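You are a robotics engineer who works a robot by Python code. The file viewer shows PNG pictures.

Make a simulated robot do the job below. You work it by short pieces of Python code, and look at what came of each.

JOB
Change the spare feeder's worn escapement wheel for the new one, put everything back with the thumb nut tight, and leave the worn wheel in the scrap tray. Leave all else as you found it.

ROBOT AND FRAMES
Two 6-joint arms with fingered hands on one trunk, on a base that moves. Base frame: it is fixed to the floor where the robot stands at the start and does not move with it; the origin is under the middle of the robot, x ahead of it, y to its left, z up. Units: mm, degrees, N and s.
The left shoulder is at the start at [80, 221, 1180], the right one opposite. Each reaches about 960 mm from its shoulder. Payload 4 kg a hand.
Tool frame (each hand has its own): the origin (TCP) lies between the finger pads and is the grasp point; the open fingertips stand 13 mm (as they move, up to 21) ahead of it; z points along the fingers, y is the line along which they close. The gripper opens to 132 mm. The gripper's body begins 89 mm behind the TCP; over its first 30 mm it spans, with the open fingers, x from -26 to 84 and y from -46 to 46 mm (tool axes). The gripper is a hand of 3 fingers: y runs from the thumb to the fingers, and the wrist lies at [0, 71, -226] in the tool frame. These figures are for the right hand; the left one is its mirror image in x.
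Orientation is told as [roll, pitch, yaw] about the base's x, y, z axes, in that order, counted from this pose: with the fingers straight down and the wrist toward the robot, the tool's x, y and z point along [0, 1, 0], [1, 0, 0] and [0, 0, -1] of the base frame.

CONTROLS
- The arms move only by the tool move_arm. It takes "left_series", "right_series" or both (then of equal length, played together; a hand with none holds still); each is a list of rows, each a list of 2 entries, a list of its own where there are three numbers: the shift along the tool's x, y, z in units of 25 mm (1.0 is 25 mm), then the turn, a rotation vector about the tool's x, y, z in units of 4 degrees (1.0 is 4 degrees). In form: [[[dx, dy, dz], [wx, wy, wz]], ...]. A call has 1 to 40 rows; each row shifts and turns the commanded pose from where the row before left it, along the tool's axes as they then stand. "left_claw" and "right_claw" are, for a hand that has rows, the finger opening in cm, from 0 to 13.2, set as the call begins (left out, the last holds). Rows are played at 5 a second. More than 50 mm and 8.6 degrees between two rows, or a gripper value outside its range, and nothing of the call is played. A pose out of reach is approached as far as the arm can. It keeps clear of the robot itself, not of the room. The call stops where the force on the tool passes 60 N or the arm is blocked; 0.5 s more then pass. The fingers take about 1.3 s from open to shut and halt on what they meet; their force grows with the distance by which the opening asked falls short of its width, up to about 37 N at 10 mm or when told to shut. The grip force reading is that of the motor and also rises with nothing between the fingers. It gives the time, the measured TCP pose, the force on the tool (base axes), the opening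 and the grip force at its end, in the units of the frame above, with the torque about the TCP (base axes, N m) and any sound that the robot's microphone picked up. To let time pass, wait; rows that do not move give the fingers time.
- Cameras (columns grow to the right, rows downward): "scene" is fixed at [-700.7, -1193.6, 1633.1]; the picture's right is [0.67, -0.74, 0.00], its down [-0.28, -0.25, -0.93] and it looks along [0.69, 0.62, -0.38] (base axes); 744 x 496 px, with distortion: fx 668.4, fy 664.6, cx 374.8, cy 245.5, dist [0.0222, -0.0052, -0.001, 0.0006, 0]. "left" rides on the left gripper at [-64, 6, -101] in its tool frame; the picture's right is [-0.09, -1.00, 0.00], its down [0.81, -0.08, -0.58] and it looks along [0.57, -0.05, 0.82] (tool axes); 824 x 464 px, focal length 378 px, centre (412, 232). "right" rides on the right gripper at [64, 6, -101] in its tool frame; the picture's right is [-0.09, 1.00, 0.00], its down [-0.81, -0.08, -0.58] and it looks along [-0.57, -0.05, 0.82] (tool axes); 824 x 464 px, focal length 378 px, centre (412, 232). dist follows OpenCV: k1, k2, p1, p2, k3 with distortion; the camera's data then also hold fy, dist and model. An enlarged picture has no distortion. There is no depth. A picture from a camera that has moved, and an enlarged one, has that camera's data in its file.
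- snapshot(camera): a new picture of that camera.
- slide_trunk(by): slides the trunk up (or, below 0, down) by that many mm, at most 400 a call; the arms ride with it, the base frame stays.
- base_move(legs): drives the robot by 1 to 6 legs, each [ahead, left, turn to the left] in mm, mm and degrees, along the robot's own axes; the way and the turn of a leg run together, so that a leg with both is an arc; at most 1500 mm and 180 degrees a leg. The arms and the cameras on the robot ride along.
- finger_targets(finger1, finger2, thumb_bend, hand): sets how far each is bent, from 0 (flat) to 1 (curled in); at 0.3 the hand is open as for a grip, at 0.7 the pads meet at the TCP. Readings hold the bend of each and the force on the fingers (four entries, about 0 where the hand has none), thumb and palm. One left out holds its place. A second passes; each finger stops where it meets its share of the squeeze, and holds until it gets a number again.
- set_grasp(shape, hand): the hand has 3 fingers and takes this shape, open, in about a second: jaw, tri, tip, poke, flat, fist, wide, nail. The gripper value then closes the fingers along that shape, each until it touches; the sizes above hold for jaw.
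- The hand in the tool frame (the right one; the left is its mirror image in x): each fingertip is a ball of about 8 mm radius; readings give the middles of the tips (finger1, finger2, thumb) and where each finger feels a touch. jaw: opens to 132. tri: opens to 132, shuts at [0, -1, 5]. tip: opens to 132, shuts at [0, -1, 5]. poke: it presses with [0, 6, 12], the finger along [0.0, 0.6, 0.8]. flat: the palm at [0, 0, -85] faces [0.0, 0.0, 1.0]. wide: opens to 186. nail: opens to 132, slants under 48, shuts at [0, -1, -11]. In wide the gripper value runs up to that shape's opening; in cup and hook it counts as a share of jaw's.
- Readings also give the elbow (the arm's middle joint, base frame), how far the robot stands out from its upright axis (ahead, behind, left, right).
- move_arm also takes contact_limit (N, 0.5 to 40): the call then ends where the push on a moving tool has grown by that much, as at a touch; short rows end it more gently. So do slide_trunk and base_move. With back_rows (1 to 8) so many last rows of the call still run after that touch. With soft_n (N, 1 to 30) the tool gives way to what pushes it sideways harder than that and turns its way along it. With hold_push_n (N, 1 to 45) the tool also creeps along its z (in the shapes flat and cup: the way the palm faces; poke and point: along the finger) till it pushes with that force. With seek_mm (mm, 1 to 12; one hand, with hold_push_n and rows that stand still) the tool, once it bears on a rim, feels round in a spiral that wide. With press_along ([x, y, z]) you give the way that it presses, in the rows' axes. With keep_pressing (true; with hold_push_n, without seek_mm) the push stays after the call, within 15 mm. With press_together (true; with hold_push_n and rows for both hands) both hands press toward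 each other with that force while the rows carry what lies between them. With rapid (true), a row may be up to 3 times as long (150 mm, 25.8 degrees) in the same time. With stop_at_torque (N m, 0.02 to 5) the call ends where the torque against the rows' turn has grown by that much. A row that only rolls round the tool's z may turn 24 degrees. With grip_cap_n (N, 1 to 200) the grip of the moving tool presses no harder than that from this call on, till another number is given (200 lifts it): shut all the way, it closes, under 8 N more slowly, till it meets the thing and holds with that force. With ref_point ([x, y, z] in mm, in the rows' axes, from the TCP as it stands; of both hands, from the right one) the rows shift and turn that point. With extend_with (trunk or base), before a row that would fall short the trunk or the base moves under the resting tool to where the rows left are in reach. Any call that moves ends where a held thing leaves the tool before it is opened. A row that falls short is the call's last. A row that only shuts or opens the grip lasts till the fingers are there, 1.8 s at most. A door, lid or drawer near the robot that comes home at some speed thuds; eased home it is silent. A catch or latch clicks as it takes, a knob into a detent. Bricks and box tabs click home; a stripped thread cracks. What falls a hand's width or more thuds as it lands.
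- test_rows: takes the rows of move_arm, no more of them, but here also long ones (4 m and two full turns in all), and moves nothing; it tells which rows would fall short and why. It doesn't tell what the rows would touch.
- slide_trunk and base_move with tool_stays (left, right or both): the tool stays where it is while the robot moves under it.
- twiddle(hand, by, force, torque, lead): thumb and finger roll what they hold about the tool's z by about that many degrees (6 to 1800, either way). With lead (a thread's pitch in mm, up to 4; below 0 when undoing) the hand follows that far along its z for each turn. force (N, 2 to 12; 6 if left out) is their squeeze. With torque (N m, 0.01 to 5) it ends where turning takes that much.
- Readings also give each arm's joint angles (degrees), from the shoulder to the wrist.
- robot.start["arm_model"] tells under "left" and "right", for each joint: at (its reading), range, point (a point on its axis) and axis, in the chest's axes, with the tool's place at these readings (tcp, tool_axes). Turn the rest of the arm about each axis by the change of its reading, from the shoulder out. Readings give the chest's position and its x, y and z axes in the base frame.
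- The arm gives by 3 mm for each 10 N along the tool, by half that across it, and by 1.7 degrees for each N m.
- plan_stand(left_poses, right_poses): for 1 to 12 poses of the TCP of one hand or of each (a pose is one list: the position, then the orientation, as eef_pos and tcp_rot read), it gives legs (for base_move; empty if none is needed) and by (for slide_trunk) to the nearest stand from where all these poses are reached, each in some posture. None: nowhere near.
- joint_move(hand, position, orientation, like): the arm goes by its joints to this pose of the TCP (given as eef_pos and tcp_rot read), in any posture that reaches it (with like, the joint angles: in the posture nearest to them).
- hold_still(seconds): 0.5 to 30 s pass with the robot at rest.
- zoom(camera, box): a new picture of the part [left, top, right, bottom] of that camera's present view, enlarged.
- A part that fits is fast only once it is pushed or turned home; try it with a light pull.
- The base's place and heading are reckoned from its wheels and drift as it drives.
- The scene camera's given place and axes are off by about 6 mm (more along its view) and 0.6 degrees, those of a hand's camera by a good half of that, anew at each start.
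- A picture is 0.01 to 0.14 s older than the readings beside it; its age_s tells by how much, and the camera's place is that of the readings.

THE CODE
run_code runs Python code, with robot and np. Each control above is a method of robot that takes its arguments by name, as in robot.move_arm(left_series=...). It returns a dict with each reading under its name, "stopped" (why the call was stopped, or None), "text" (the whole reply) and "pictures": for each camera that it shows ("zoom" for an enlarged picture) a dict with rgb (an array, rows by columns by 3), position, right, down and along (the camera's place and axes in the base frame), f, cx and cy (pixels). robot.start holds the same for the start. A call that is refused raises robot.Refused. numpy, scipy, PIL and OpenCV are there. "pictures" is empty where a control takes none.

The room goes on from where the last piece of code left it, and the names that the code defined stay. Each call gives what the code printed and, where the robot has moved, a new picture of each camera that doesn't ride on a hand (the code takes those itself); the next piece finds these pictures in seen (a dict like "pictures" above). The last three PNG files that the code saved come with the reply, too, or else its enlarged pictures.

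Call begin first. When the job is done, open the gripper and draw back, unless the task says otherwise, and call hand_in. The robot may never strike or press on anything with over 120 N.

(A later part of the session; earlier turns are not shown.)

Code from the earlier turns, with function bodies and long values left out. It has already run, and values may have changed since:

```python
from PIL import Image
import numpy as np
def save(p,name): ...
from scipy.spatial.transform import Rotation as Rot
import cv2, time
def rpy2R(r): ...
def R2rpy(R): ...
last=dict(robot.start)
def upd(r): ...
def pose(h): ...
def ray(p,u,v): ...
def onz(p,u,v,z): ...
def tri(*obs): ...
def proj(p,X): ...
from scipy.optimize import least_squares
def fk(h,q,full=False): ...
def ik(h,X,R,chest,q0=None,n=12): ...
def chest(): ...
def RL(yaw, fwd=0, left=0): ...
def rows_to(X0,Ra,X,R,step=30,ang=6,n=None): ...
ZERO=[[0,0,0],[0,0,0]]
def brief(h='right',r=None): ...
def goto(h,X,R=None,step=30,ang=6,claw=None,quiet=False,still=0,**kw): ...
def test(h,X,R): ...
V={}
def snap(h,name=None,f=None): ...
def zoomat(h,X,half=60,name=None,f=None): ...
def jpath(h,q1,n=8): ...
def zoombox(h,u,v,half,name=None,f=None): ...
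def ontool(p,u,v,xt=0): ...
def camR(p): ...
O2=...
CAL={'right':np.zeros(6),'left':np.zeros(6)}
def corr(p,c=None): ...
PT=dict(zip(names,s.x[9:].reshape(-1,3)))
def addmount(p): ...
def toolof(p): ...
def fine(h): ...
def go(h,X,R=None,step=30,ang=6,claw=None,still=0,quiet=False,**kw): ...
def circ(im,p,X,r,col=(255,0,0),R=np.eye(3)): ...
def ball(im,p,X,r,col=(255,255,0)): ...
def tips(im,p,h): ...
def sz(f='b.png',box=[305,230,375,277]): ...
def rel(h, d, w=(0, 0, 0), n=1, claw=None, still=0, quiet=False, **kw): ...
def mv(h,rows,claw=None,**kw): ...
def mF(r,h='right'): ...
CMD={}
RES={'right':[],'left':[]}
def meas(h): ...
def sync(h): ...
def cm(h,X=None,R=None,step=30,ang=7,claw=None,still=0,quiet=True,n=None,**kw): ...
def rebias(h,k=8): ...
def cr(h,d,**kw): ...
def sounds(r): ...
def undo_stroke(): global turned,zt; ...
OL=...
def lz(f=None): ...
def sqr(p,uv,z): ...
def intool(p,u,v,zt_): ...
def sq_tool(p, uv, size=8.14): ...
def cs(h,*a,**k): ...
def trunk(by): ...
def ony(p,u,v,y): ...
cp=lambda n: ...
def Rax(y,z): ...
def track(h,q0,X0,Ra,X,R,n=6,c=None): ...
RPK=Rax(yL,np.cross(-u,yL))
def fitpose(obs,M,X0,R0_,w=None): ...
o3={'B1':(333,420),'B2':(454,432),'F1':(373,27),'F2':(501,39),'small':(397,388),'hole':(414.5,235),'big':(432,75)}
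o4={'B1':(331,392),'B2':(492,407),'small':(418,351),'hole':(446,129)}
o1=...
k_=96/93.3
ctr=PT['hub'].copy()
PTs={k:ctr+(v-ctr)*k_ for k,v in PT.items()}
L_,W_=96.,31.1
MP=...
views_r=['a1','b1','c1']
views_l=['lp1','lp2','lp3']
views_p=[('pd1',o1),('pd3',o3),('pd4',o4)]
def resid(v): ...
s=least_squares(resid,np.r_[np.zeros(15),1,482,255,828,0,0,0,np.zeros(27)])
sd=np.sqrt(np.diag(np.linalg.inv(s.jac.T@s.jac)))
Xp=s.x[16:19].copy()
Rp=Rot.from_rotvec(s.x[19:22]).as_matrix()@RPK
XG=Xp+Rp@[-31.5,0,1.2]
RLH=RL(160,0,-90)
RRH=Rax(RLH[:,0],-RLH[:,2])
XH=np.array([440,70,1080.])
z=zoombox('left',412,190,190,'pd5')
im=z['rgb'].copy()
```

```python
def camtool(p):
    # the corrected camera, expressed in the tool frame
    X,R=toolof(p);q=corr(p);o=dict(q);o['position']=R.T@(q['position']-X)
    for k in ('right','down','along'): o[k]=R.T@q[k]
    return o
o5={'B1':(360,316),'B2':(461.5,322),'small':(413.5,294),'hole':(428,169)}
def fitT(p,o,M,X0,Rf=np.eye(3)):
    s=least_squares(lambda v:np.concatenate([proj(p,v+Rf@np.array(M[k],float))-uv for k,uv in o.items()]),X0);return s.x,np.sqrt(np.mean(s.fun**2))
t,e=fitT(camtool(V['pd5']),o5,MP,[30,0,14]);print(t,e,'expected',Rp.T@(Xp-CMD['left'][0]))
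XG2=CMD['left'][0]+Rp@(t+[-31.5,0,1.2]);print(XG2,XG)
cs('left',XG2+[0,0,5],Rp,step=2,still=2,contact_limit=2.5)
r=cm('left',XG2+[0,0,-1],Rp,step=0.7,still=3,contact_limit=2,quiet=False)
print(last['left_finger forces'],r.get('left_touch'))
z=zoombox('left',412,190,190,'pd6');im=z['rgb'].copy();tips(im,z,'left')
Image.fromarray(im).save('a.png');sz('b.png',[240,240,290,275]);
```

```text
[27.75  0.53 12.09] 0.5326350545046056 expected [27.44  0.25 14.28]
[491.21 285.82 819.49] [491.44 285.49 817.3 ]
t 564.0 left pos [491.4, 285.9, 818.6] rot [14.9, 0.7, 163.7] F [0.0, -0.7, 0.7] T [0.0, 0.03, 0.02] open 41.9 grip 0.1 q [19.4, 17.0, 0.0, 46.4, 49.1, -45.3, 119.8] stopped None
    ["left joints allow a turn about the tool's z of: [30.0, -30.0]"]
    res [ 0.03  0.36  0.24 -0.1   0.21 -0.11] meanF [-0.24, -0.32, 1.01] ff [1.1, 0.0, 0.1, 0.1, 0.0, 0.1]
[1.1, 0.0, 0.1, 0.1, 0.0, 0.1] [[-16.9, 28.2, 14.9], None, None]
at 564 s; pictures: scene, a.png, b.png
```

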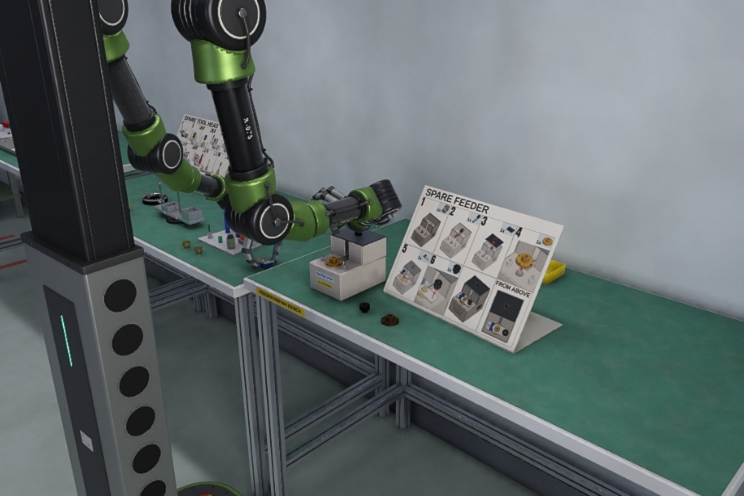

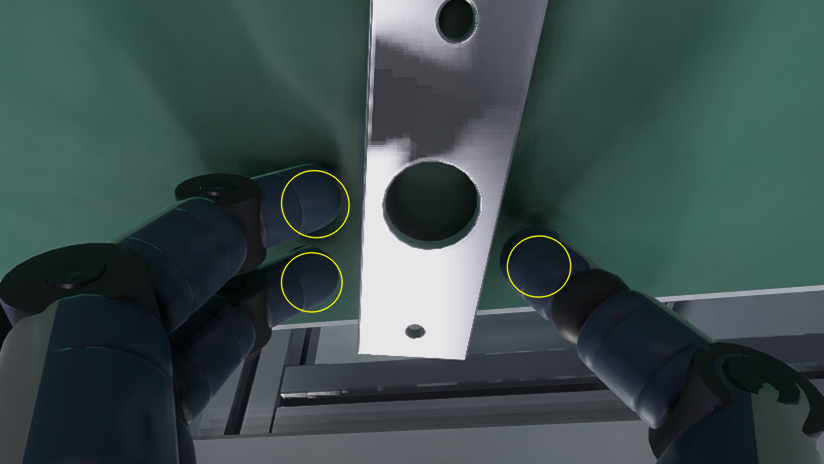

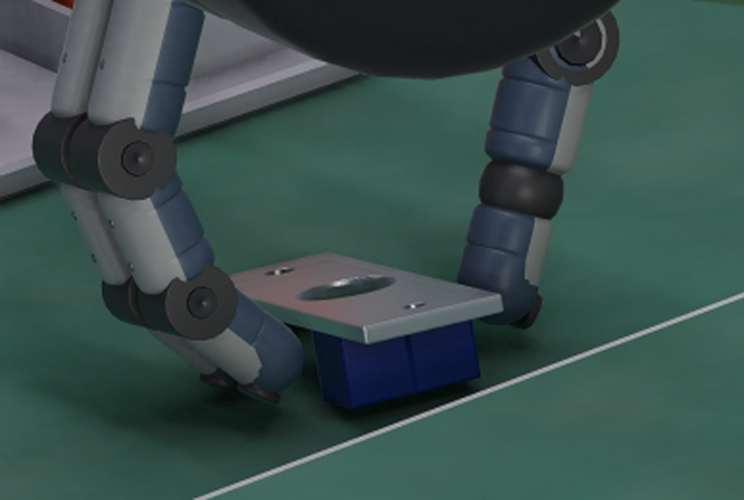

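```python
o6={'B1':(358,353),'B2':(465,360),'small':(415,331),'hole':(432,205.5),'big':(456,20)}
t,e=fitT(camtool(V['pd6']),o6,MP,[30,0,0]);print(t,e)
cs('left',CMD['left'][0]+[0,0,1.0],still=1)
r=mv('left',[ZERO]*8,claw=0,grip_cap_n=9);print(r.get('left_touch'),r['left_fingertips'],r['left_finger forces'],mF(r,'left'),r['left_opening'])
z=zoombox('left',412,190,190,'pd7');im=z['rgb'].copy();tips(im,z,'left')
Image.fromarray(im).save('a.png');sz('b.png',[240,240,290,275]);
```

```text
[32.58 -0.31  0.98] 0.5371154242927608
[[-10.2, 17.9, -3.5], [10.9, 16.6, 4.9], [0.9, -15.1, 2.5]] [[-12.2, 17.5, 3.3], [12.1, 21.9, 4.6], [0.3, -20.9, 4.0]] [1.7, 5.8, 0.0, 0.0, 7.2, 0.0] [-0.11  0.05  0.06] 25.9
at 567 s; pictures: scene, a.png, b.png
```

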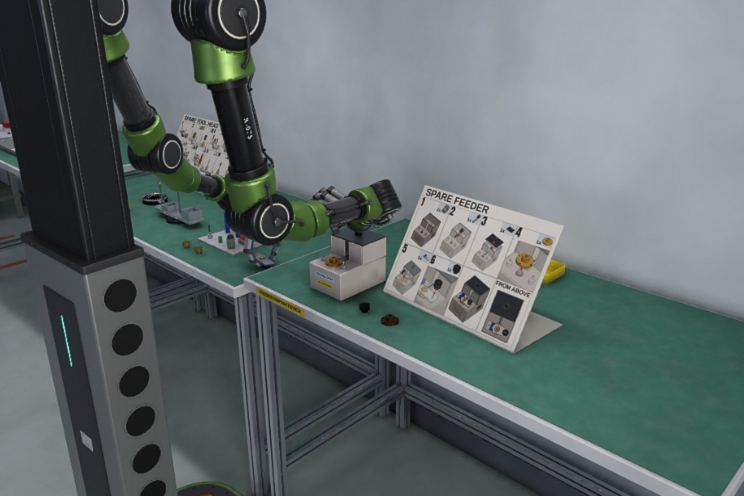

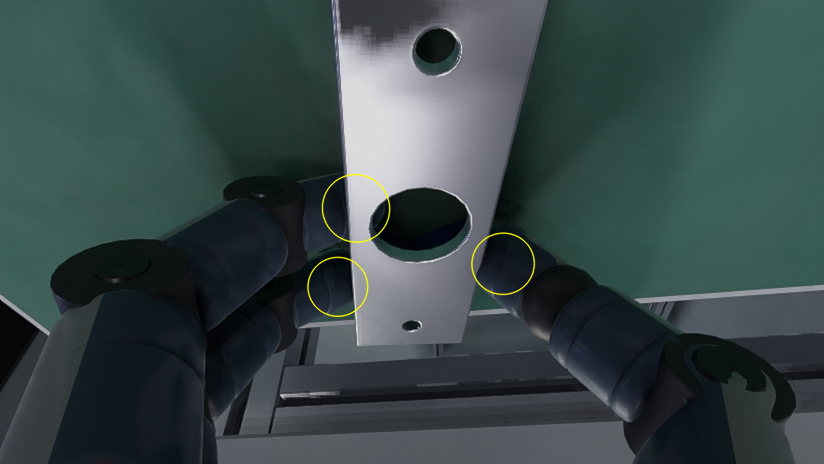

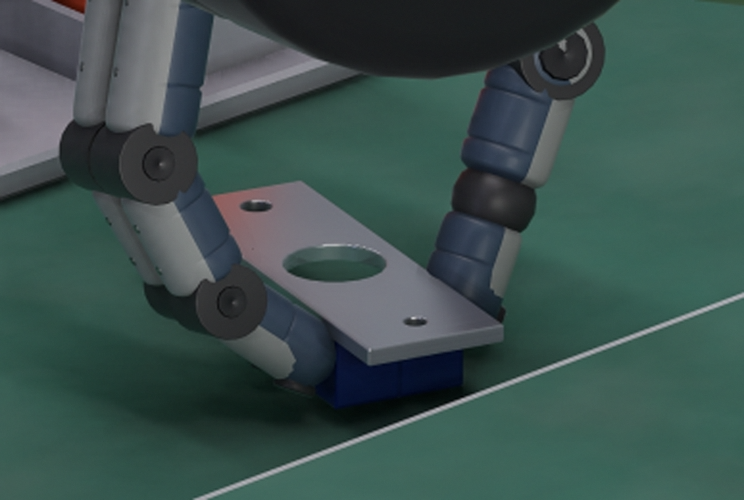

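```python
r=upd(robot.finger_targets(finger1=0.615,hand='left'));print(r['left_fingertips'],r['left_finger forces'],r['left_bend'])
r=upd(robot.finger_targets(finger1=0.58,hand='left'));print(r['left_fingertips'],r['left_finger forces'],r['left_bend'])
sz('a.png',[240,240,290,275])
r=mv('left',[ZERO]*4,claw=3.6);r=mv('left',[ZERO]*3,claw=4.6);print(sounds(r))
cs('left',CMD['left'][0]+[0,0,25],step=5,still=2)
z=zoombox('left',412,190,190,'pd8','b.png');sz('c.png',[240,240,290,275]);
```

```text
[[-11.8, 24.9, 5.2], [12.2, 23.0, 6.2], [-0.6, -20.2, 2.7]] [0.1, 5.6, 0.0, 0.0, 5.5, 0.0] [0.6, 0.61, 0.62]
[[-11.5, 30.3, 4.7], [12.2, 23.0, 6.2], [-0.6, -20.2, 2.7]] [0.0, 5.6, 0.0, 0.0, 5.3, 0.0] [0.57, 0.61, 0.63]
[]
at 573 s; pictures: scene, a.png, b.png, c.png
```

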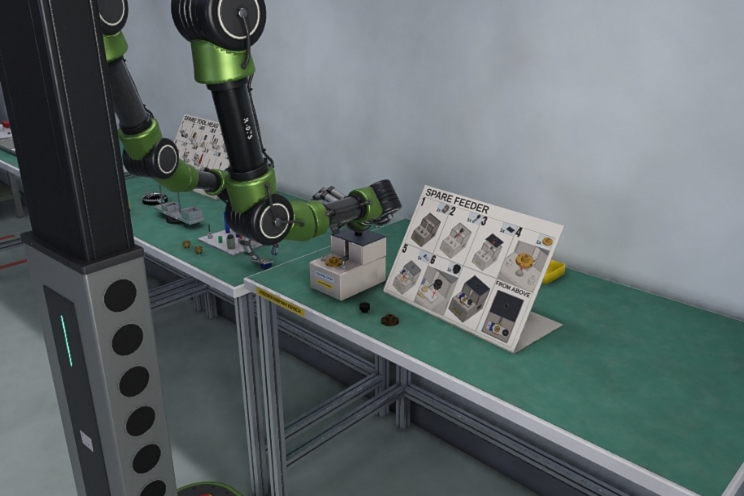

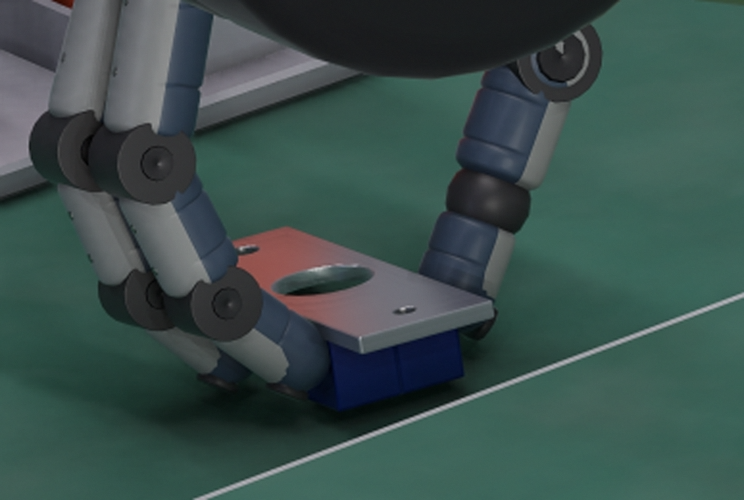

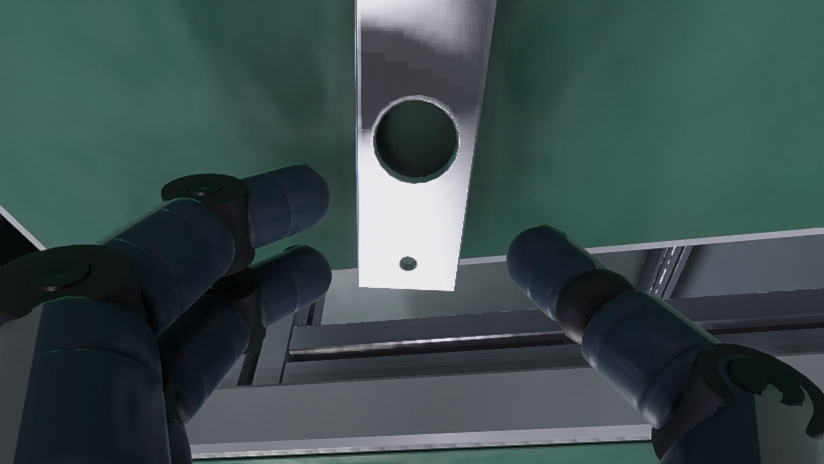

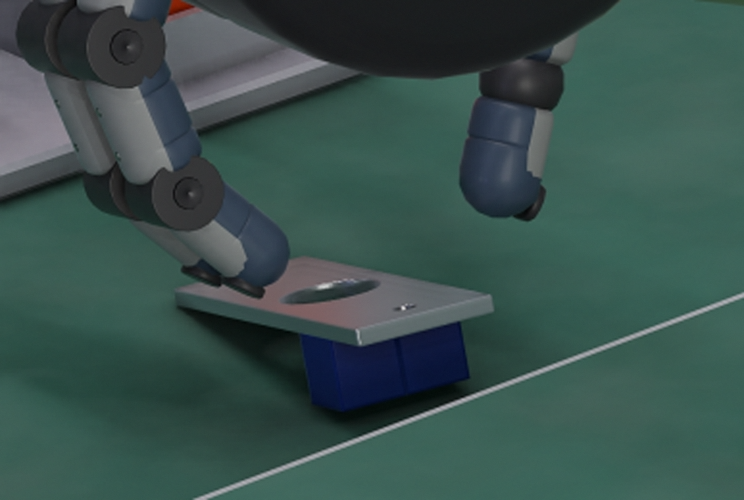

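```python
o8={'B1':(358,287),'B2':(454.5,291),'small':(408,263.5),'hole':(416,139.5)}
p=camtool(V['pd8']);Rc=CMD['left'][1]
def f(v):
    R=Rc.T@Rot.from_euler('z',v[3],degrees=True).as_matrix()@Rp
    return np.concatenate([proj(p,v[:3]+R@np.array(MP[k],float))-uv for k,uv in o8.items()])
s=least_squares(f,[26,0,24,0]);print(s.x,np.sqrt(np.mean(s.fun**2)))
print(np.array(RES['left'][-5:]))
Xp2=CMD['left'][0]+Rc@s.x[:3];Rp2=Rot.from_euler('z',s.x[3],degrees=True).as_matrix()@Rp;print(Xp2)
BC=Xp2+Rp2@[-25.5,0,3.4+6];print('block centre',BC)
az=np.degrees(np.arctan2(Rp2[1,1],Rp2[0,1]));print('width azimuth',az)
def pinchR(az,lean):
    ax=-np.array([np.cos(np.radians(az)),np.sin(np.radians(az)),0])
    return Rot.from_rotvec(ax*np.radians(lean)).as_matrix()@RL(az-15.3)
PM=np.array([6,0,4.4])
Ra=pinchR(az,22);print(Ra)
q=track('left',last['left_joint angles'],*CMD['left'],BC+[0,0,35]-Ra@PM,Ra,2)
q=track('left',q,BC+[0,0,35]-Ra@PM,Ra,BC-Ra@PM,Ra,1)
q=track('left',q,BC-Ra@PM,Ra,np.array([440,60,950.]),Ra,2)
q=track('left',q,np.array([440,60,950.]),Ra,np.array([440,60,940.]),pinchR(az,-65),4)
q=track('left',q,np.array([440,60,940.]),pinchR(az,-65),np.array([455,110,865.]),pinchR(az,0),3)
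cs('right',[420,-200,1090],RL(135,0,20),step=20,ang=7)
```

```text
[23.99  2.23 22.64  2.25] 0.27366861468056414
[[ 0.62  1.03 -1.51 -0.08  0.11 -0.1 ]
 [-0.18  0.3   0.37 -0.06  0.12 -0.04]
 [ 0.03  0.36  0.24 -0.1   0.21 -0.11]
 [ 0.24  0.25 -0.87 -0.1   0.2  -0.12]
 [-0.25 -0.41 -0.26 -0.02  0.1  -0.  ]]
[481.26 258.57 828.64]
block centre [486.84 280.14 813.08]
width azimuth 166.1107965708848
[[-0.47 -0.88  0.09]
 [-0.8   0.47  0.36]
 [-0.36  0.1  -0.93]]
   0.5 [ 11.   8.   0.  66.  27. -42. 131.] wr [ 425.  297. 1076.] el [ 112.  238. 1206.]
   1.0 [  2.   4.   0.  70.   4. -35. 138.] wr [ 407.  235. 1071.] el [  89.  224. 1200.]
   1.0 [  2.   7.   0.  60.   6. -28. 137.] wr [ 407.  235. 1036.] el [ 107.  224. 1204.]
   0.5 [-15.   1.   0.  79. -12. -42. 165.] wr [ 382.  123. 1101.] el [  64.  210. 1197.]
  FAIL at 1.0
  FAIL at 0.25
  FAIL at 0.3333333333333333
at 576 s; pictures: scene
```

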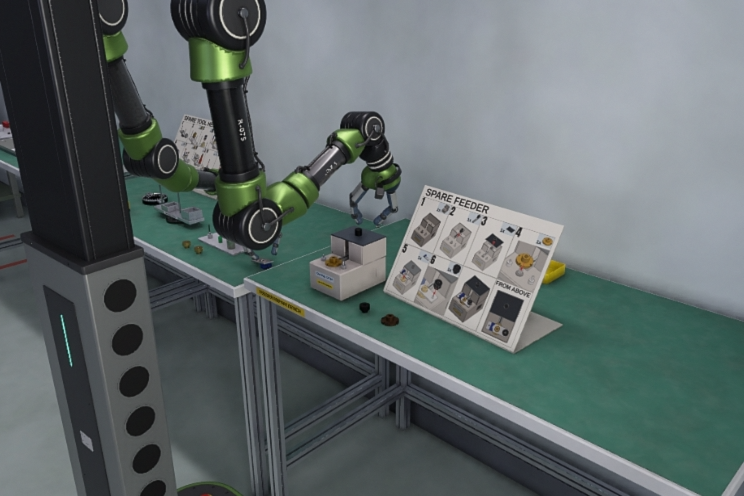

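```python
q0=np.array([2,7,0,60,6,-28,137.])
for az2 in (148,):
    print(az2)
    q=track('left',q0,BC-Ra@PM,Ra,np.array([470,260,900.]),Ra,2)
    q=track('left',q,np.array([470,260,900.]),Ra,np.array([440,110,900.]),pinchR(az2,15),3)
    q=track('left',q,np.array([440,110,900.]),pinchR(az2,15),np.array([440,70,945.]),pinchR(az2,-65),5)
    q=track('left',q,np.array([440,70,945.]),pinchR(az2,-65),np.array([465,110,865.]),pinchR(az2,0),3)
    q=track('left',q,np.array([465,110,865.]),pinchR(az2,0),np.array([465,110,900.]),RL(az2-90),3)
```

```text
148
   0.5 [  0.   2.   0.  73.   2. -36. 141.] wr [ 397.  223. 1076.] el [  76.  222. 1198.]
   1.0 [ -2.  -1.   0.  84.   0. -44. 145.] wr [ 388.  211. 1116.] el [  53.  220. 1196.]
   0.33 [ -7.  -3.   0.  86.   3. -45. 143.] wr [ 377.  178. 1119.] el [  44.  219. 1195.]
   0.67 [-12.  -3.   0.  87.   6. -46. 142.] wr [ 368.  145. 1121.] el [  40.  218. 1195.]
   1.0 [-18.  -3.   0.  87.   9. -47. 141.] wr [ 361.  112. 1123.] el [  41.  216. 1195.]
   0.2 [-10.  -0.   0.  86.  29. -56. 133.] wr [ 394.  157. 1134.] el [  61.  215. 1197.]
   0.4 [ -3.   5.   0.  80.  45. -65. 129.] wr [ 427.  201. 1128.] el [  91.  218. 1201.]
   0.6 [  2.  10.   0.  68.  58. -73. 127.] wr [ 456.  240. 1106.] el [ 128.  226. 1210.]
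   0.8 [  6.  18.   0.  51.  71. -79. 124.] wr [ 479.  269. 1070.] el [ 174.  237. 1227.]
  FAIL at 1.0
  FAIL at 0.3333333333333333
  FAIL at 0.3333333333333333
at 576 s; pictures: none, as the robot has not moved
```

```python
cs('left',BC+[0,0,38]-Ra@PM,Ra,step=6,ang=5,claw=4.2,still=2)
r=upd(robot.finger_targets(finger1=0.50,hand='left'));print(r['left_fingertips'],r['left_bend'])
cs('left',BC+[0,0,18]-Ra@PM,Ra,step=4,still=2,contact_limit=2.5)
z=zoombox('left',412,190,190,'pd9');im=z['rgb'].copy();tips(im,z,'left')
for k in MP: cv2.circle(im,tuple(proj(corr(z),Xp2+Rp2@np.array(MP[k])).round().astype(int).tolist()),2,(255,0,0),-1)
Image.fromarray(im).save('a.png');sz('b.png',[240,240,290,275]);print(last['left_fingertips'],RES['left'][-2:])
```

```text
[[-11.6, 41.2, 4.5], [11.9, 29.2, 6.0], [-0.2, -29.8, 3.8]] [0.5, 0.57, 0.57]
[[-11.6, 41.2, 4.5], [11.9, 29.2, 6.0], [-0.2, -29.8, 3.8]] [array([ 0.37,  0.78,  1.05, -0.18,  0.07, -0.16]), array([-0.09, -0.34, -0.85, -0.18,  0.04, -0.16])]
at 581 s; pictures: scene, a.png, b.png
```

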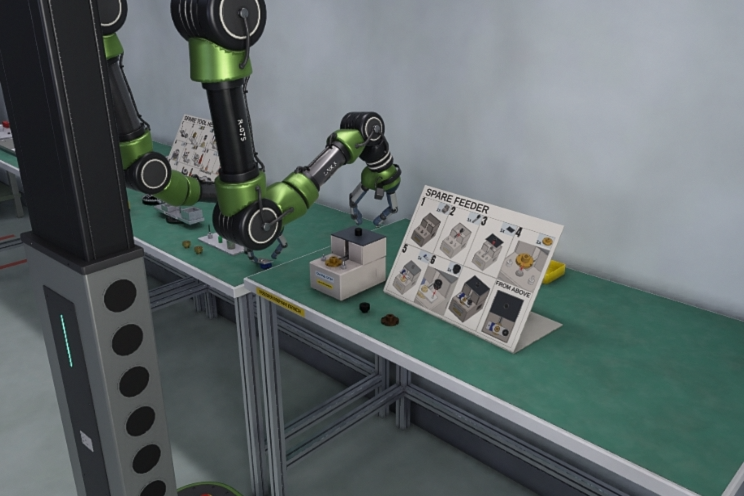

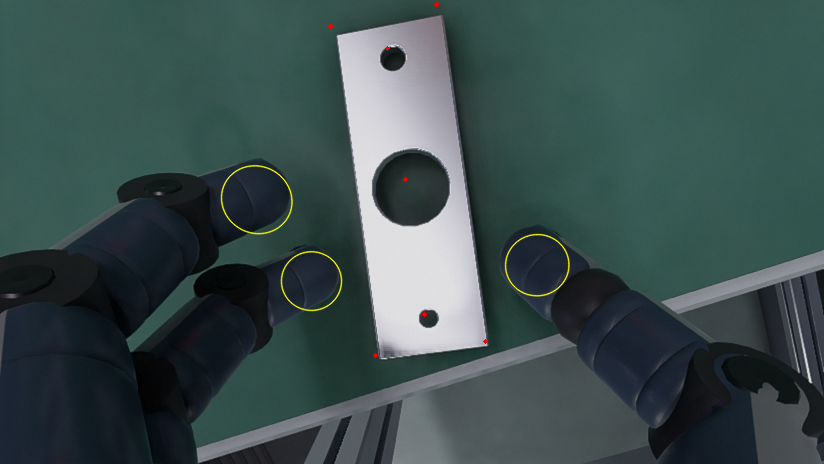

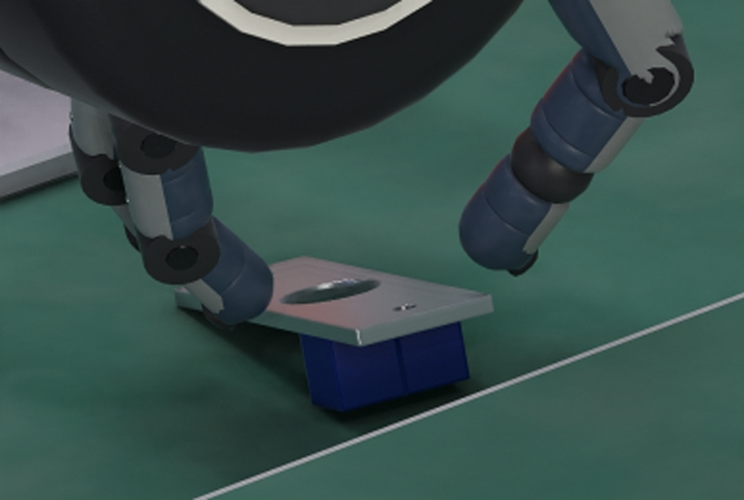

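```python
o9={'B1':(379,359),'B2':(488,346),'small':(429,318),'hole':(411,187),'big':(393,58),'F1':(337,35),'F2':(444,15)}
p=camtool(V['pd9']);Rc=CMD['left'][1]
def f(v):
    R=Rc.T@Rot.from_euler('z',v[3],degrees=True).as_matrix()@Rp2
    return np.concatenate([proj(p,v[:3]+R@np.array(MP[k],float))-uv for k,uv in o9.items()])
s=least_squares(f,[26,0,24,0]);print(s.x,np.sqrt(np.mean(s.fun**2)))
Xp3=CMD['left'][0]+Rc@s.x[:3];Rp3=Rot.from_euler('z',s.x[3],degrees=True).as_matrix()@Rp2;print(Xp3,Xp2)
BC3=Xp3+Rp3@[-25,0,3.4+6];print(BC3)
az=np.degrees(np.arctan2(Rp3[1,1],Rp3[0,1]));Ra=pinchR(az,22)
T=np.r_[BC3[:2],812.5]
cs('left',T+[0,0,5]-Ra@PM,Ra,step=2,still=1,contact_limit=2.5)
r=cm('left',T-Ra@PM,Ra,step=0.7,still=3,contact_limit=2,quiet=False);print(r.get('left_touch'))
z=zoombox('left',412,190,190,'pd10');im=z['rgb'].copy();tips(im,z,'left')
Image.fromarray(im).save('a.png');sz('b.png',[240,240,290,275]);
```

```text
[28.32 -5.89 -1.51 -0.26] 0.6670702172474866
[480.97 257.27 827.91] [481.26 258.57 828.64]
[486.53 278.35 812.48]
t 584.9 left pos [490.0, 280.7, 818.6] rot [-21.1, -5.6, 151.7] F [0.3, -0.5, 0.4] T [-0.02, 0.0, -0.01] open 56.8 grip 0.0 q [2.4, 6.8, 0.0, 60.4, 6.3, -28.1, 136.3] stopped None
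    ["left joints allow a turn about the tool's z of: [110.0, -10.0]"]
    res [ 0.68 -0.83 -0.51 -0.19 -0.01  0.08] meanF [-0.04, 0.02, -0.06] ff [0.1, 0.0, 0.1, 0.0, 0.1, 0.0]
None
at 585 s; pictures: scene, a.png, b.png
```

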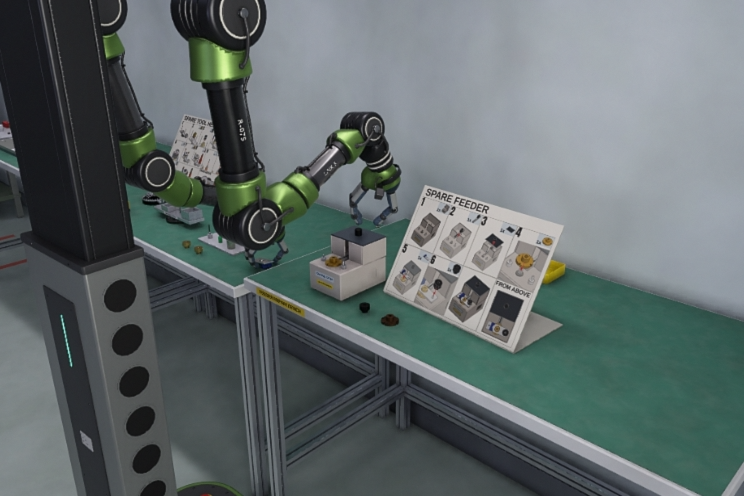

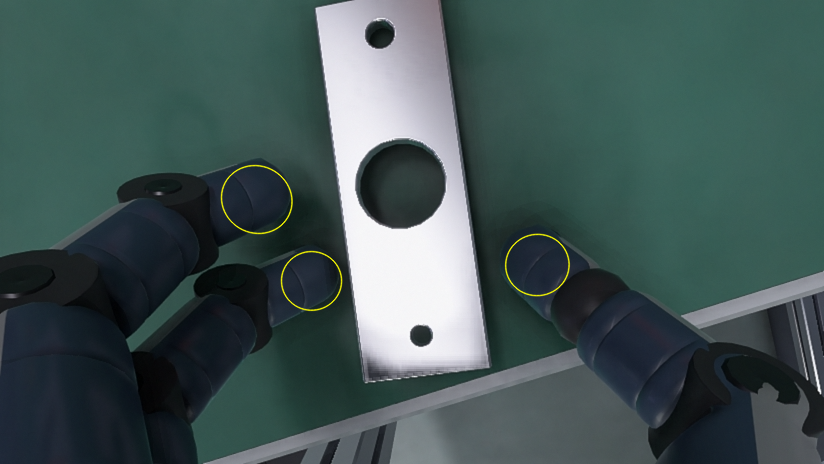

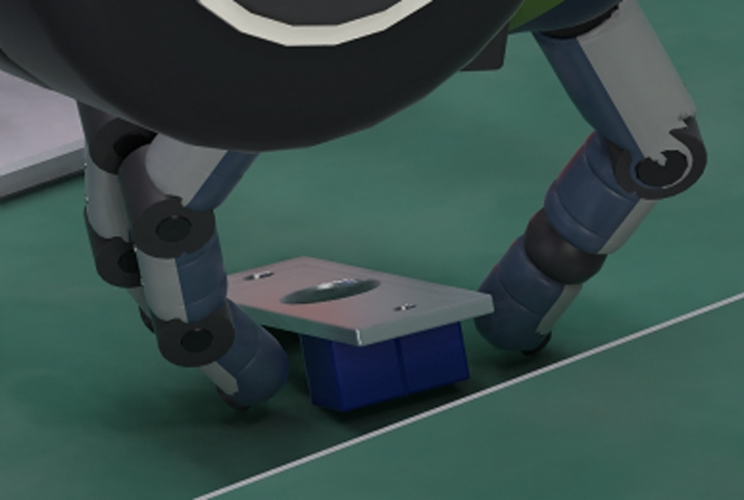

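```python
o10={'B1':(364,383),'B2':(491,368),'small':(421.5,335.5),'hole':(401,183),'big':(380,33.5)}
p=camtool(V['pd10']);Rc=CMD['left'][1];Rr=Rc.T@Rp3
t,e=fitT(p,o10,MP,[28,-5,-15],Rr);print(t,e)
for nm,tp in (('A',[12,22,5]),('thumb',[0,-22,4])): print(nm,'in plate frame (−s,w,depth)',Rr.T@(np.array(tp)-t))
mv('left',[ZERO],grip_cap_n=7)
r=upd(robot.finger_targets(finger2=0.68,thumb_bend=0.68,hand='left'));print(r.get('left_touch'),r['left_fingertips'],r['left_finger forces'],r['left_bend'])
r=upd(robot.hold_still(seconds=1));print(r.get('left_touch'),r['left_fingertips'],r['left_finger forces'],r['left_bend'],mF(r,'left'))
z=zoombox('left',412,190,190,'pd11');im=z['rgb'].copy();tips(im,z,'left')
Image.fromarray(im).save('a.png');sz('b.png',[240,240,290,275]);
```

```text
[ 20.58  -2.72 -18.13] 0.38755697920303606
A in plate frame (−s,w,depth) [-25.6   21.82   9.39]
thumb in plate frame (−s,w,depth) [-25.15 -23.8    9.28]
[None, [10.5, 14.3, 6.7], [4.2, -22.3, 14.1]] [[-11.6, 41.2, 4.5], [13.2, 19.8, 6.7], [0.4, -23.3, 6.2]] [0.0, 1.4, 0.1, 0.0, 3.4, 0.0] [0.5, 0.62, 0.64]
[None, [9.6, 14.0, 7.9], [4.0, -21.7, 12.7]] [[-11.6, 41.2, 4.5], [13.2, 19.8, 6.7], [0.4, -23.3, 6.2]] [0.0, 1.7, 0.1, 0.0, 4.1, 0.0] [0.5, 0.62, 0.64] [ 0.08 -0.31  3.44]
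at 588 s; pictures: scene, a.png, b.png
```

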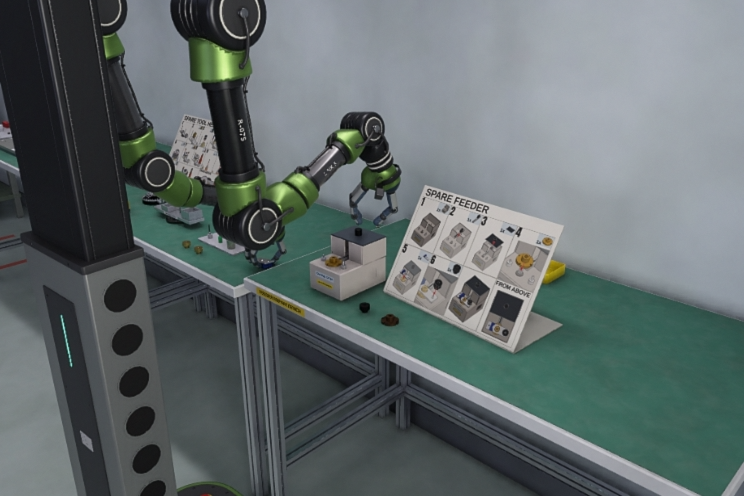

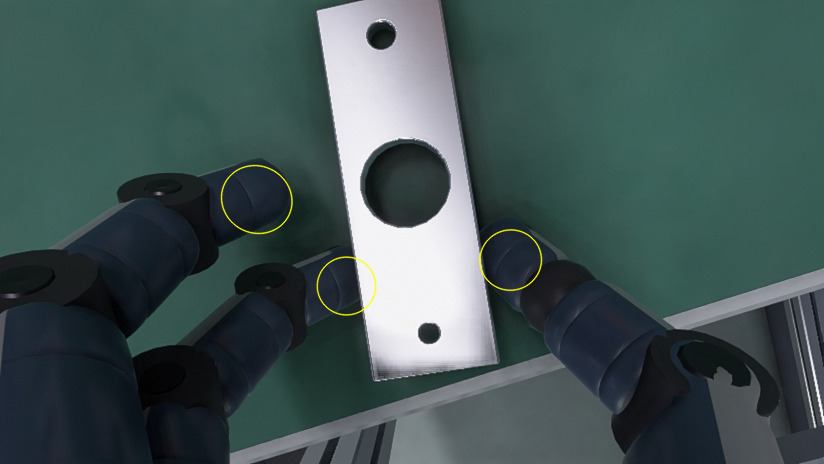

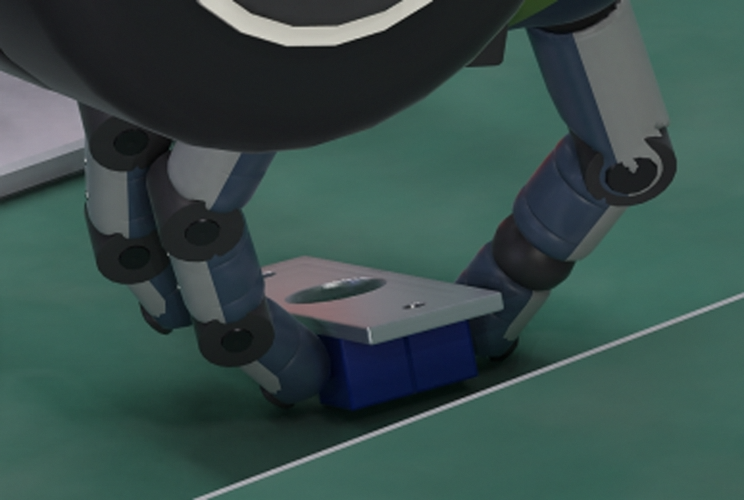

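```python
r=cs('left',CMD['left'][0]+[0,0,1.8],still=3);print(mF(r,'left'),r['left_finger forces'],r.get('left_touch'))
r=upd(robot.finger_targets(finger2=0.70,thumb_bend=0.70,hand='left'));print(r.get('left_touch'),r['left_fingertips'],r['left_finger forces'],r['left_bend'])
r=upd(robot.hold_still(seconds=1));print(r.get('left_touch'),r['left_fingertips'],r['left_finger forces'],r['left_bend'],mF(r,'left'))
z=zoombox('left',412,190,190,'pd11');im=z['rgb'].copy();tips(im,z,'left')
Image.fromarray(im).save('a.png');sz('b.png',[240,240,290,275]);
```

```text
[-0.47 -0.18  0.76] [0.1, 1.4, 0.0, 0.0, 2.2, 0.0] [None, [10.2, 13.2, 6.6], [3.1, -18.7, 10.6]]
[None, [9.5, 13.6, 8.1], [1.7, -15.1, 7.6]] [[-11.6, 41.2, 4.5], [12.5, 19.3, 7.8], [-0.4, -22.4, 7.2]] [0.1, 2.7, 0.0, 0.1, 2.9, 0.0] [0.5, 0.62, 0.66]
[None, [10.1, 14.1, 8.3], [1.7, -16.7, 8.2]] [[-11.6, 41.2, 4.5], [12.5, 19.3, 7.8], [-0.4, -22.4, 7.2]] [0.1, 2.9, 0.0, 0.1, 3.4, 0.0] [0.5, 0.62, 0.66] [-0.07  0.    1.29]
at 590 s; pictures: scene, a.png, b.png
```

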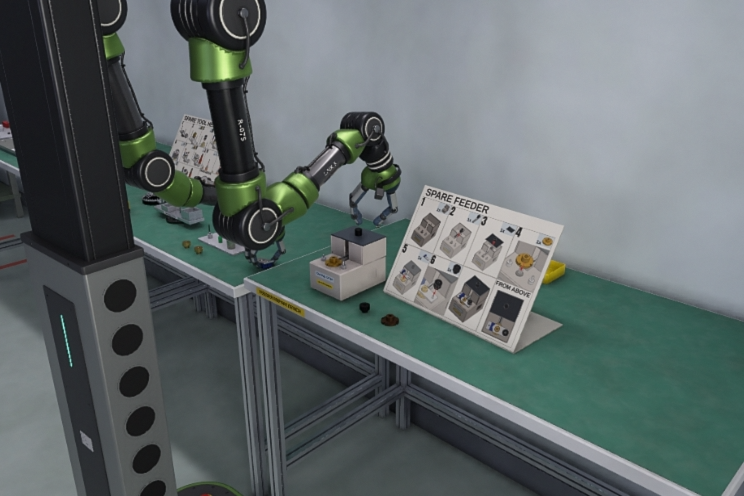

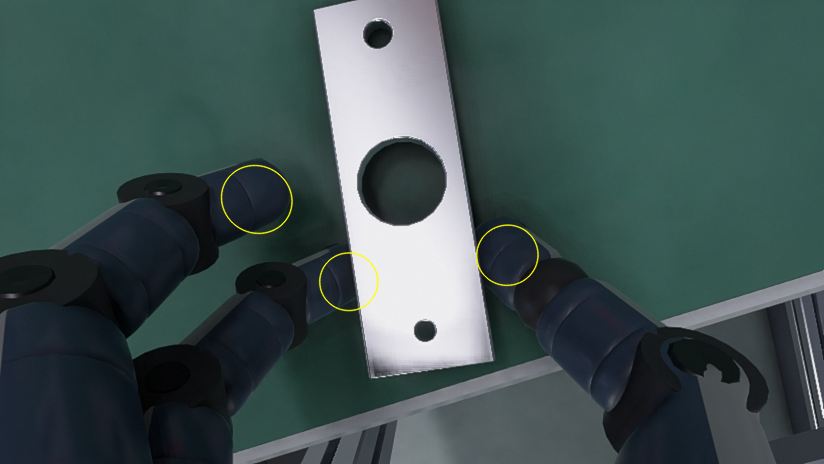

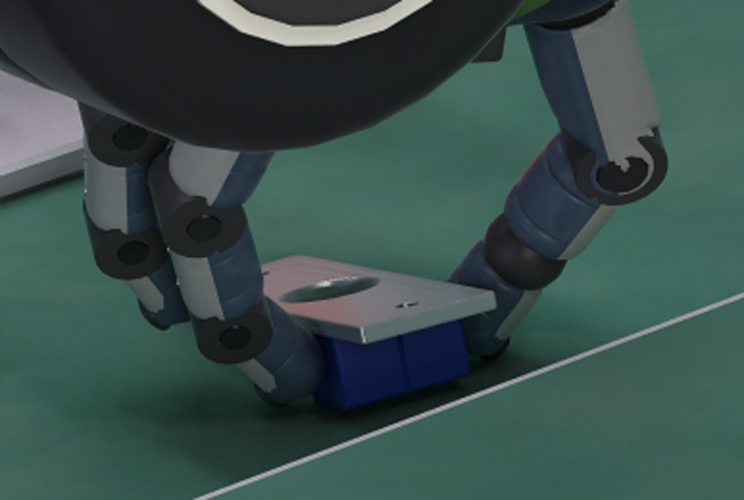

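```python
r=cs('left',CMD['left'][0]+[0,0,12],step=2,still=3);print(mF(r,'left'),r['left_finger forces'],r.get('left_touch'))
sz('a.png',[240,240,290,275])
mv('left',[ZERO],grip_cap_n=10)
r=upd(robot.finger_targets(finger2=0.72,thumb_bend=0.72,hand='left'));print(r.get('left_touch'),r['left_fingertips'],r['left_finger forces'],r['left_bend'])
r=upd(robot.hold_still(seconds=2));print(r.get('left_touch'),r['left_fingertips'],r['left_finger forces'],r['left_bend'],mF(r,'left'))
z=zoombox('left',412,190,190,'pd12');im=z['rgb'].copy();tips(im,z,'left')
Image.fromarray(im).save('b.png');sz('c.png',[240,240,290,275]);
```

```text
[ 0.11  0.02 -0.1 ] [0.0, 2.7, 0.0, 0.0, 2.7, 0.1] [None, [10.3, 14.2, 8.2], [2.9, -14.8, 6.9]]
[None, [10.2, 17.8, 5.9], [2.3, -12.5, 5.9]] [[-11.6, 41.2, 4.5], [11.7, 22.3, 7.4], [0.2, -19.6, 6.5]] [0.0, 6.4, 0.0, 0.1, 6.4, 0.1] [0.5, 0.61, 0.66]
[None, [10.4, 17.2, 6.0], [2.1, -12.6, 7.0]] [[-11.6, 41.2, 4.5], [11.7, 22.3, 7.4], [0.2, -19.6, 6.5]] [0.1, 6.4, 0.1, 0.1, 6.4, 0.0] [0.5, 0.61, 0.66] [ 0.04 -0.04 -0.28]
at 596 s; pictures: scene, a.png, b.png, c.png
```

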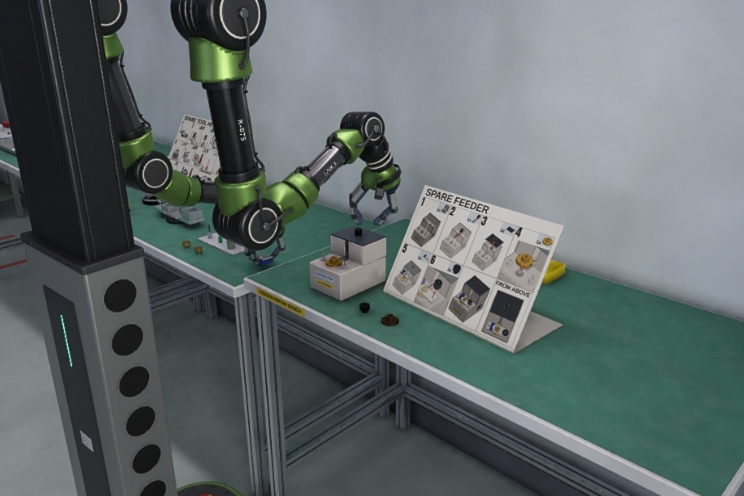

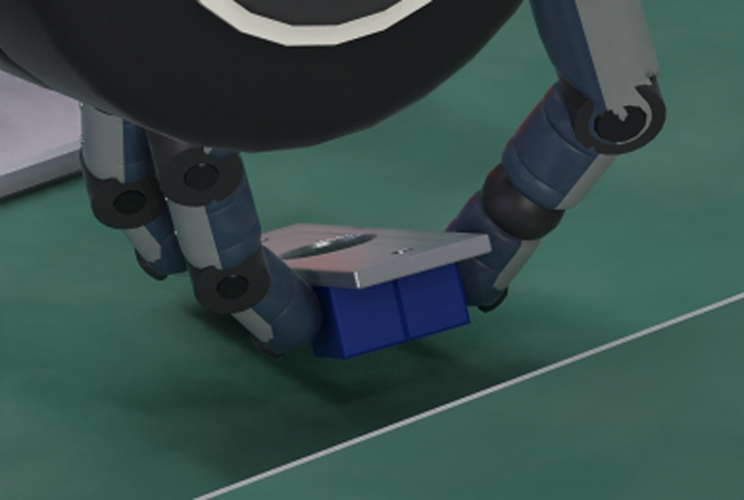

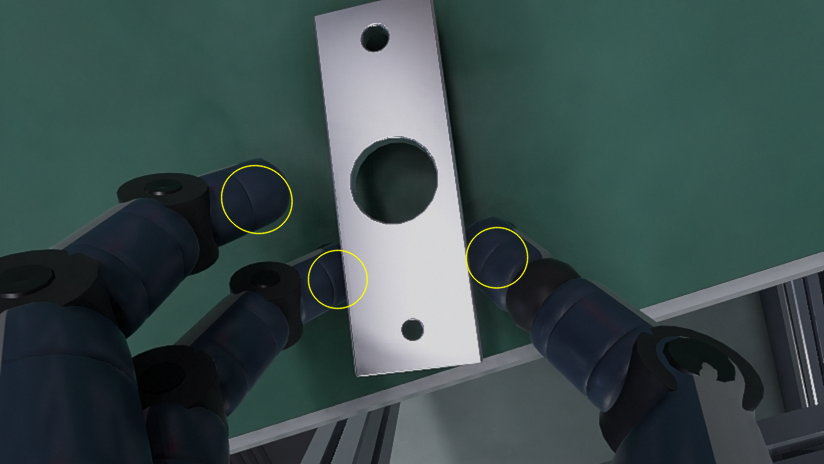

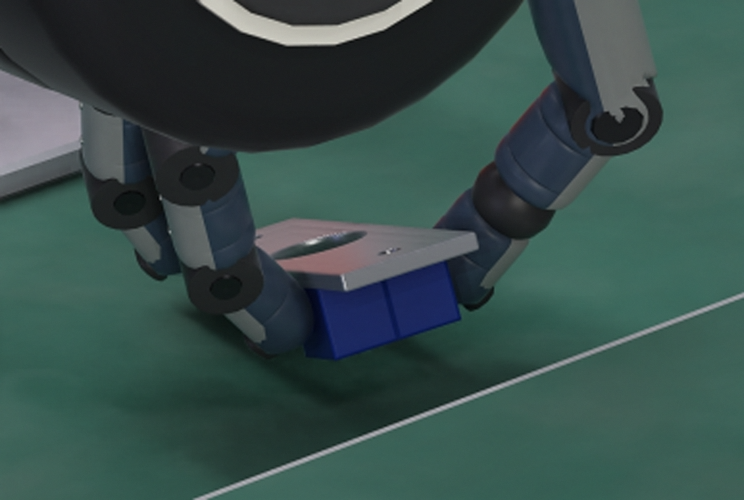

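```python
PM=np.array([6,1.3,7.])
def pv(P,az,lean,**k):
    R=pinchR(az,lean);return cs('left',np.array(P,float)-R@PM,R,**k)
P0=CMD['left'][0]+CMD['left'][1]@PM;print(P0)
pv([480,275,935],az,15,step=10)
pv([435,85,938],148,0,step=14,ang=4)
r=pv([420,60,940],148,-50,step=10,ang=5,still=2);brief('left');print(r['left_finger forces'],r.get('left_touch'))
snap('left','pf1','a.png');sz('b.png',[255,210,345,300]);
```

```text
[485.63 279.91 824.02]
t 604.5 left pos [427.3, 66.4, 940.5] rot [49.0, 11.7, 138.0] F [-1.2, -0.3, -0.4] T [0.0, -0.05, 0.01] open 45.5 grip 6.3 q [5.5, 14.8, 0.0, 56.5, 71.0, -79.4, 126.1] stopped None
    ["left joints allow a turn about the tool's z of: [40.0, -30.0]"]
[0.0, 6.3, 0.0, 0.1, 6.3, 0.0] [None, [9.9, 16.3, 7.2], [2.0, -12.0, 5.8]]
at 605 s; pictures: scene, a.png, b.png
```

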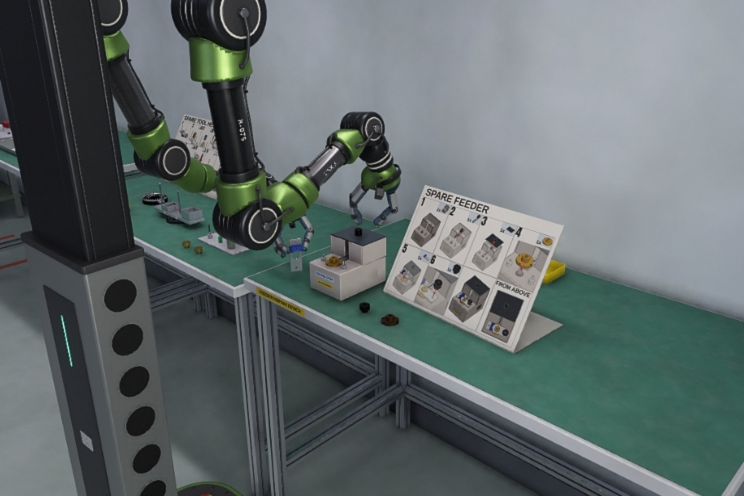

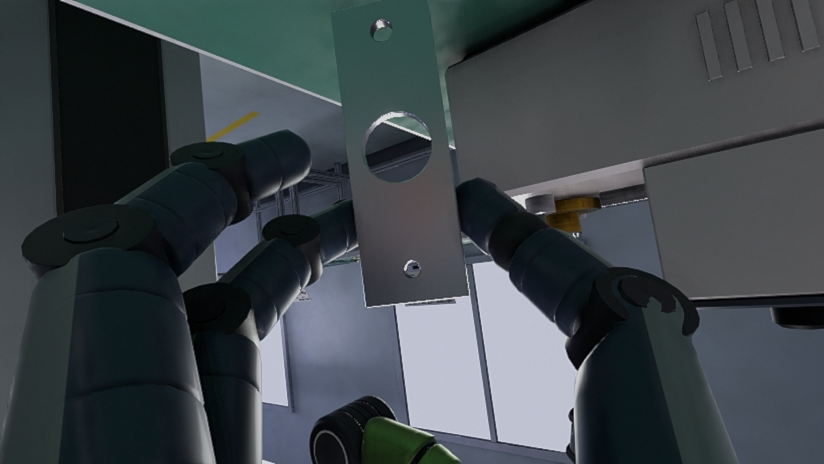

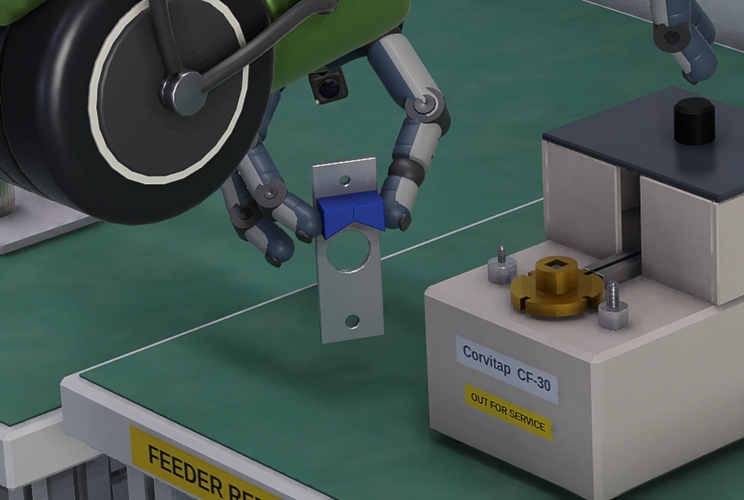

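```python
of={'B1':(367,307),'B2':(469,295),'small':(412,269),'hole':(398,149),'big':(381,30),'F1':(331,13)}
Rg=Rc.T@Rp3
t,Rt,e=fitpose([(camtool(V['pf1']),of)],MP,[20,-3,-18],Rg);Xc,Rcur=CMD['left']
Rw=Rcur@Rt;Xw=Xc+Rcur@t;print(e,'pivot in plate frame',Rt.T@(PM-t));print('along',-Rw[:,0],'far end',Xw+Rw@[-96,0,0],Xw+Rw@[-96,0,3.4])
P=Xc+Rcur@PM
r=cm('left',Xc+[0,0,-24],step=1,contact_limit=1.5,quiet=False)
P=CMD['left'][0]+CMD['left'][1]@PM;print(P)
sz('a.png',[255,210,345,300]);
```

```text
0.7572766057628783 pivot in plate frame [-25.59  -1.52   8.35]
along [ 0.02  0.03 -1.  ] far end [424.28  69.77 869.89] [422.59  66.82 869.78]
t 610.1 left pos [426.8, 67.0, 918.8] rot [49.0, 11.7, 138.0] F [0.7, -0.3, -0.4] T [0.0, 0.01, 0.01] open 45.5 grip 6.6 q [5.5, 17.2, 0.0, 48.8, 72.0, -77.8, 121.1] stopped stopped in row 24 (left hand): the force on the tool changed by as much as was asked; the commanded pose now lies on the row's line, as far along as the tool got
    ["left joints allow a turn about the tool's z of: [30.0, -40.0]", "stopped in row 24 (left hand): the force on the tool changed by as much as was asked; the commanded pose now lies on the row's line, as far along as the tool got"]
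[420.48  61.33 918.69]
at 610 s; pictures: scene, a.png
```

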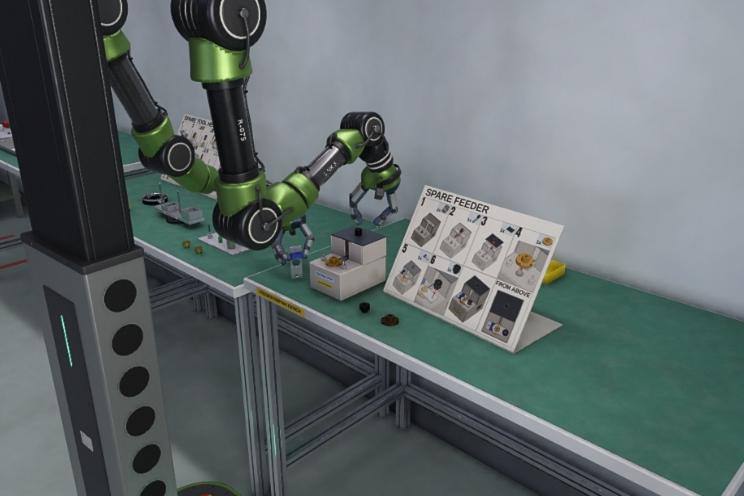

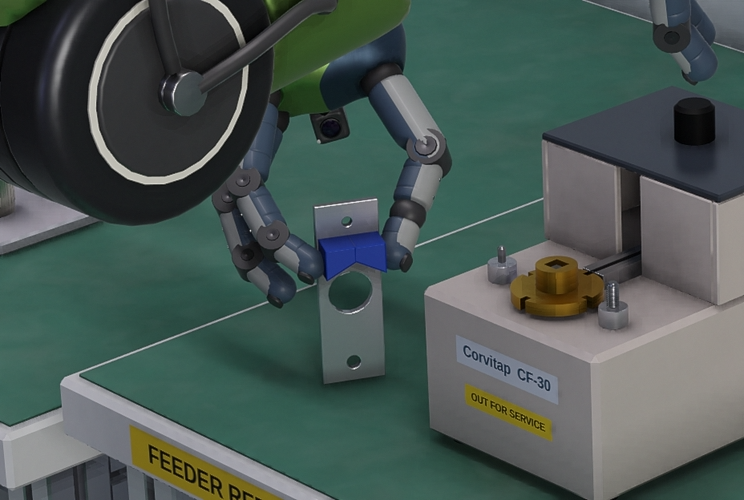

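```python
dv=np.array([np.cos(np.radians(58)),np.sin(np.radians(58)),0])
E=P+10.6*dv+[0,0,-70.3];print(E)
def arc(angs,rad=70.0):
    rows=[];X0,Ra_=CMD['left']
    for a_ in angs:
        lean=float(np.interp(a_,[15,75],[-50,0]));R=pinchR(148,lean)
        X=E+rad*(np.sin(np.radians(a_))*dv+np.cos(np.radians(a_))*np.array([0,0,1]))-R@PM
        rows+=rows_to(X0,Ra_,X,R,n=1);X0,Ra_=X,R
    r=mv('left',rows+[ZERO]*3,contact_limit=8)
    if r['stopped']: sync('left')
    else: CMD['left']=(X0,Ra_)
    print(angs[-1],r['stopped'],mF(r,'left'),r['left_finger forces'],r.get('left_touch'),sounds(r));return r
r=arc(np.arange(-7,12,2.))
sz('a.png',[255,210,345,300]);
if not r['stopped']: r=arc(np.arange(13,37,2.))
snap('left','pf2','b.png');sz('c.png',[255,210,345,300]);
```

```text
[426.1   70.32 848.39]
11.0 None [-0.46 -0.11  3.88] [0.0, 7.5, 0.1, 0.1, 7.0, 0.1] [None, [10.5, 15.8, 7.4], [2.3, -13.2, 6.1]] []
35.0 None [0.25 0.16 0.97] [0.1, 7.1, 0.1, 0.1, 7.0, 0.1] [None, [9.6, 17.1, 7.7], [2.0, -13.1, 5.8]] []
at 616 s; pictures: scene, a.png, b.png, c.png
```

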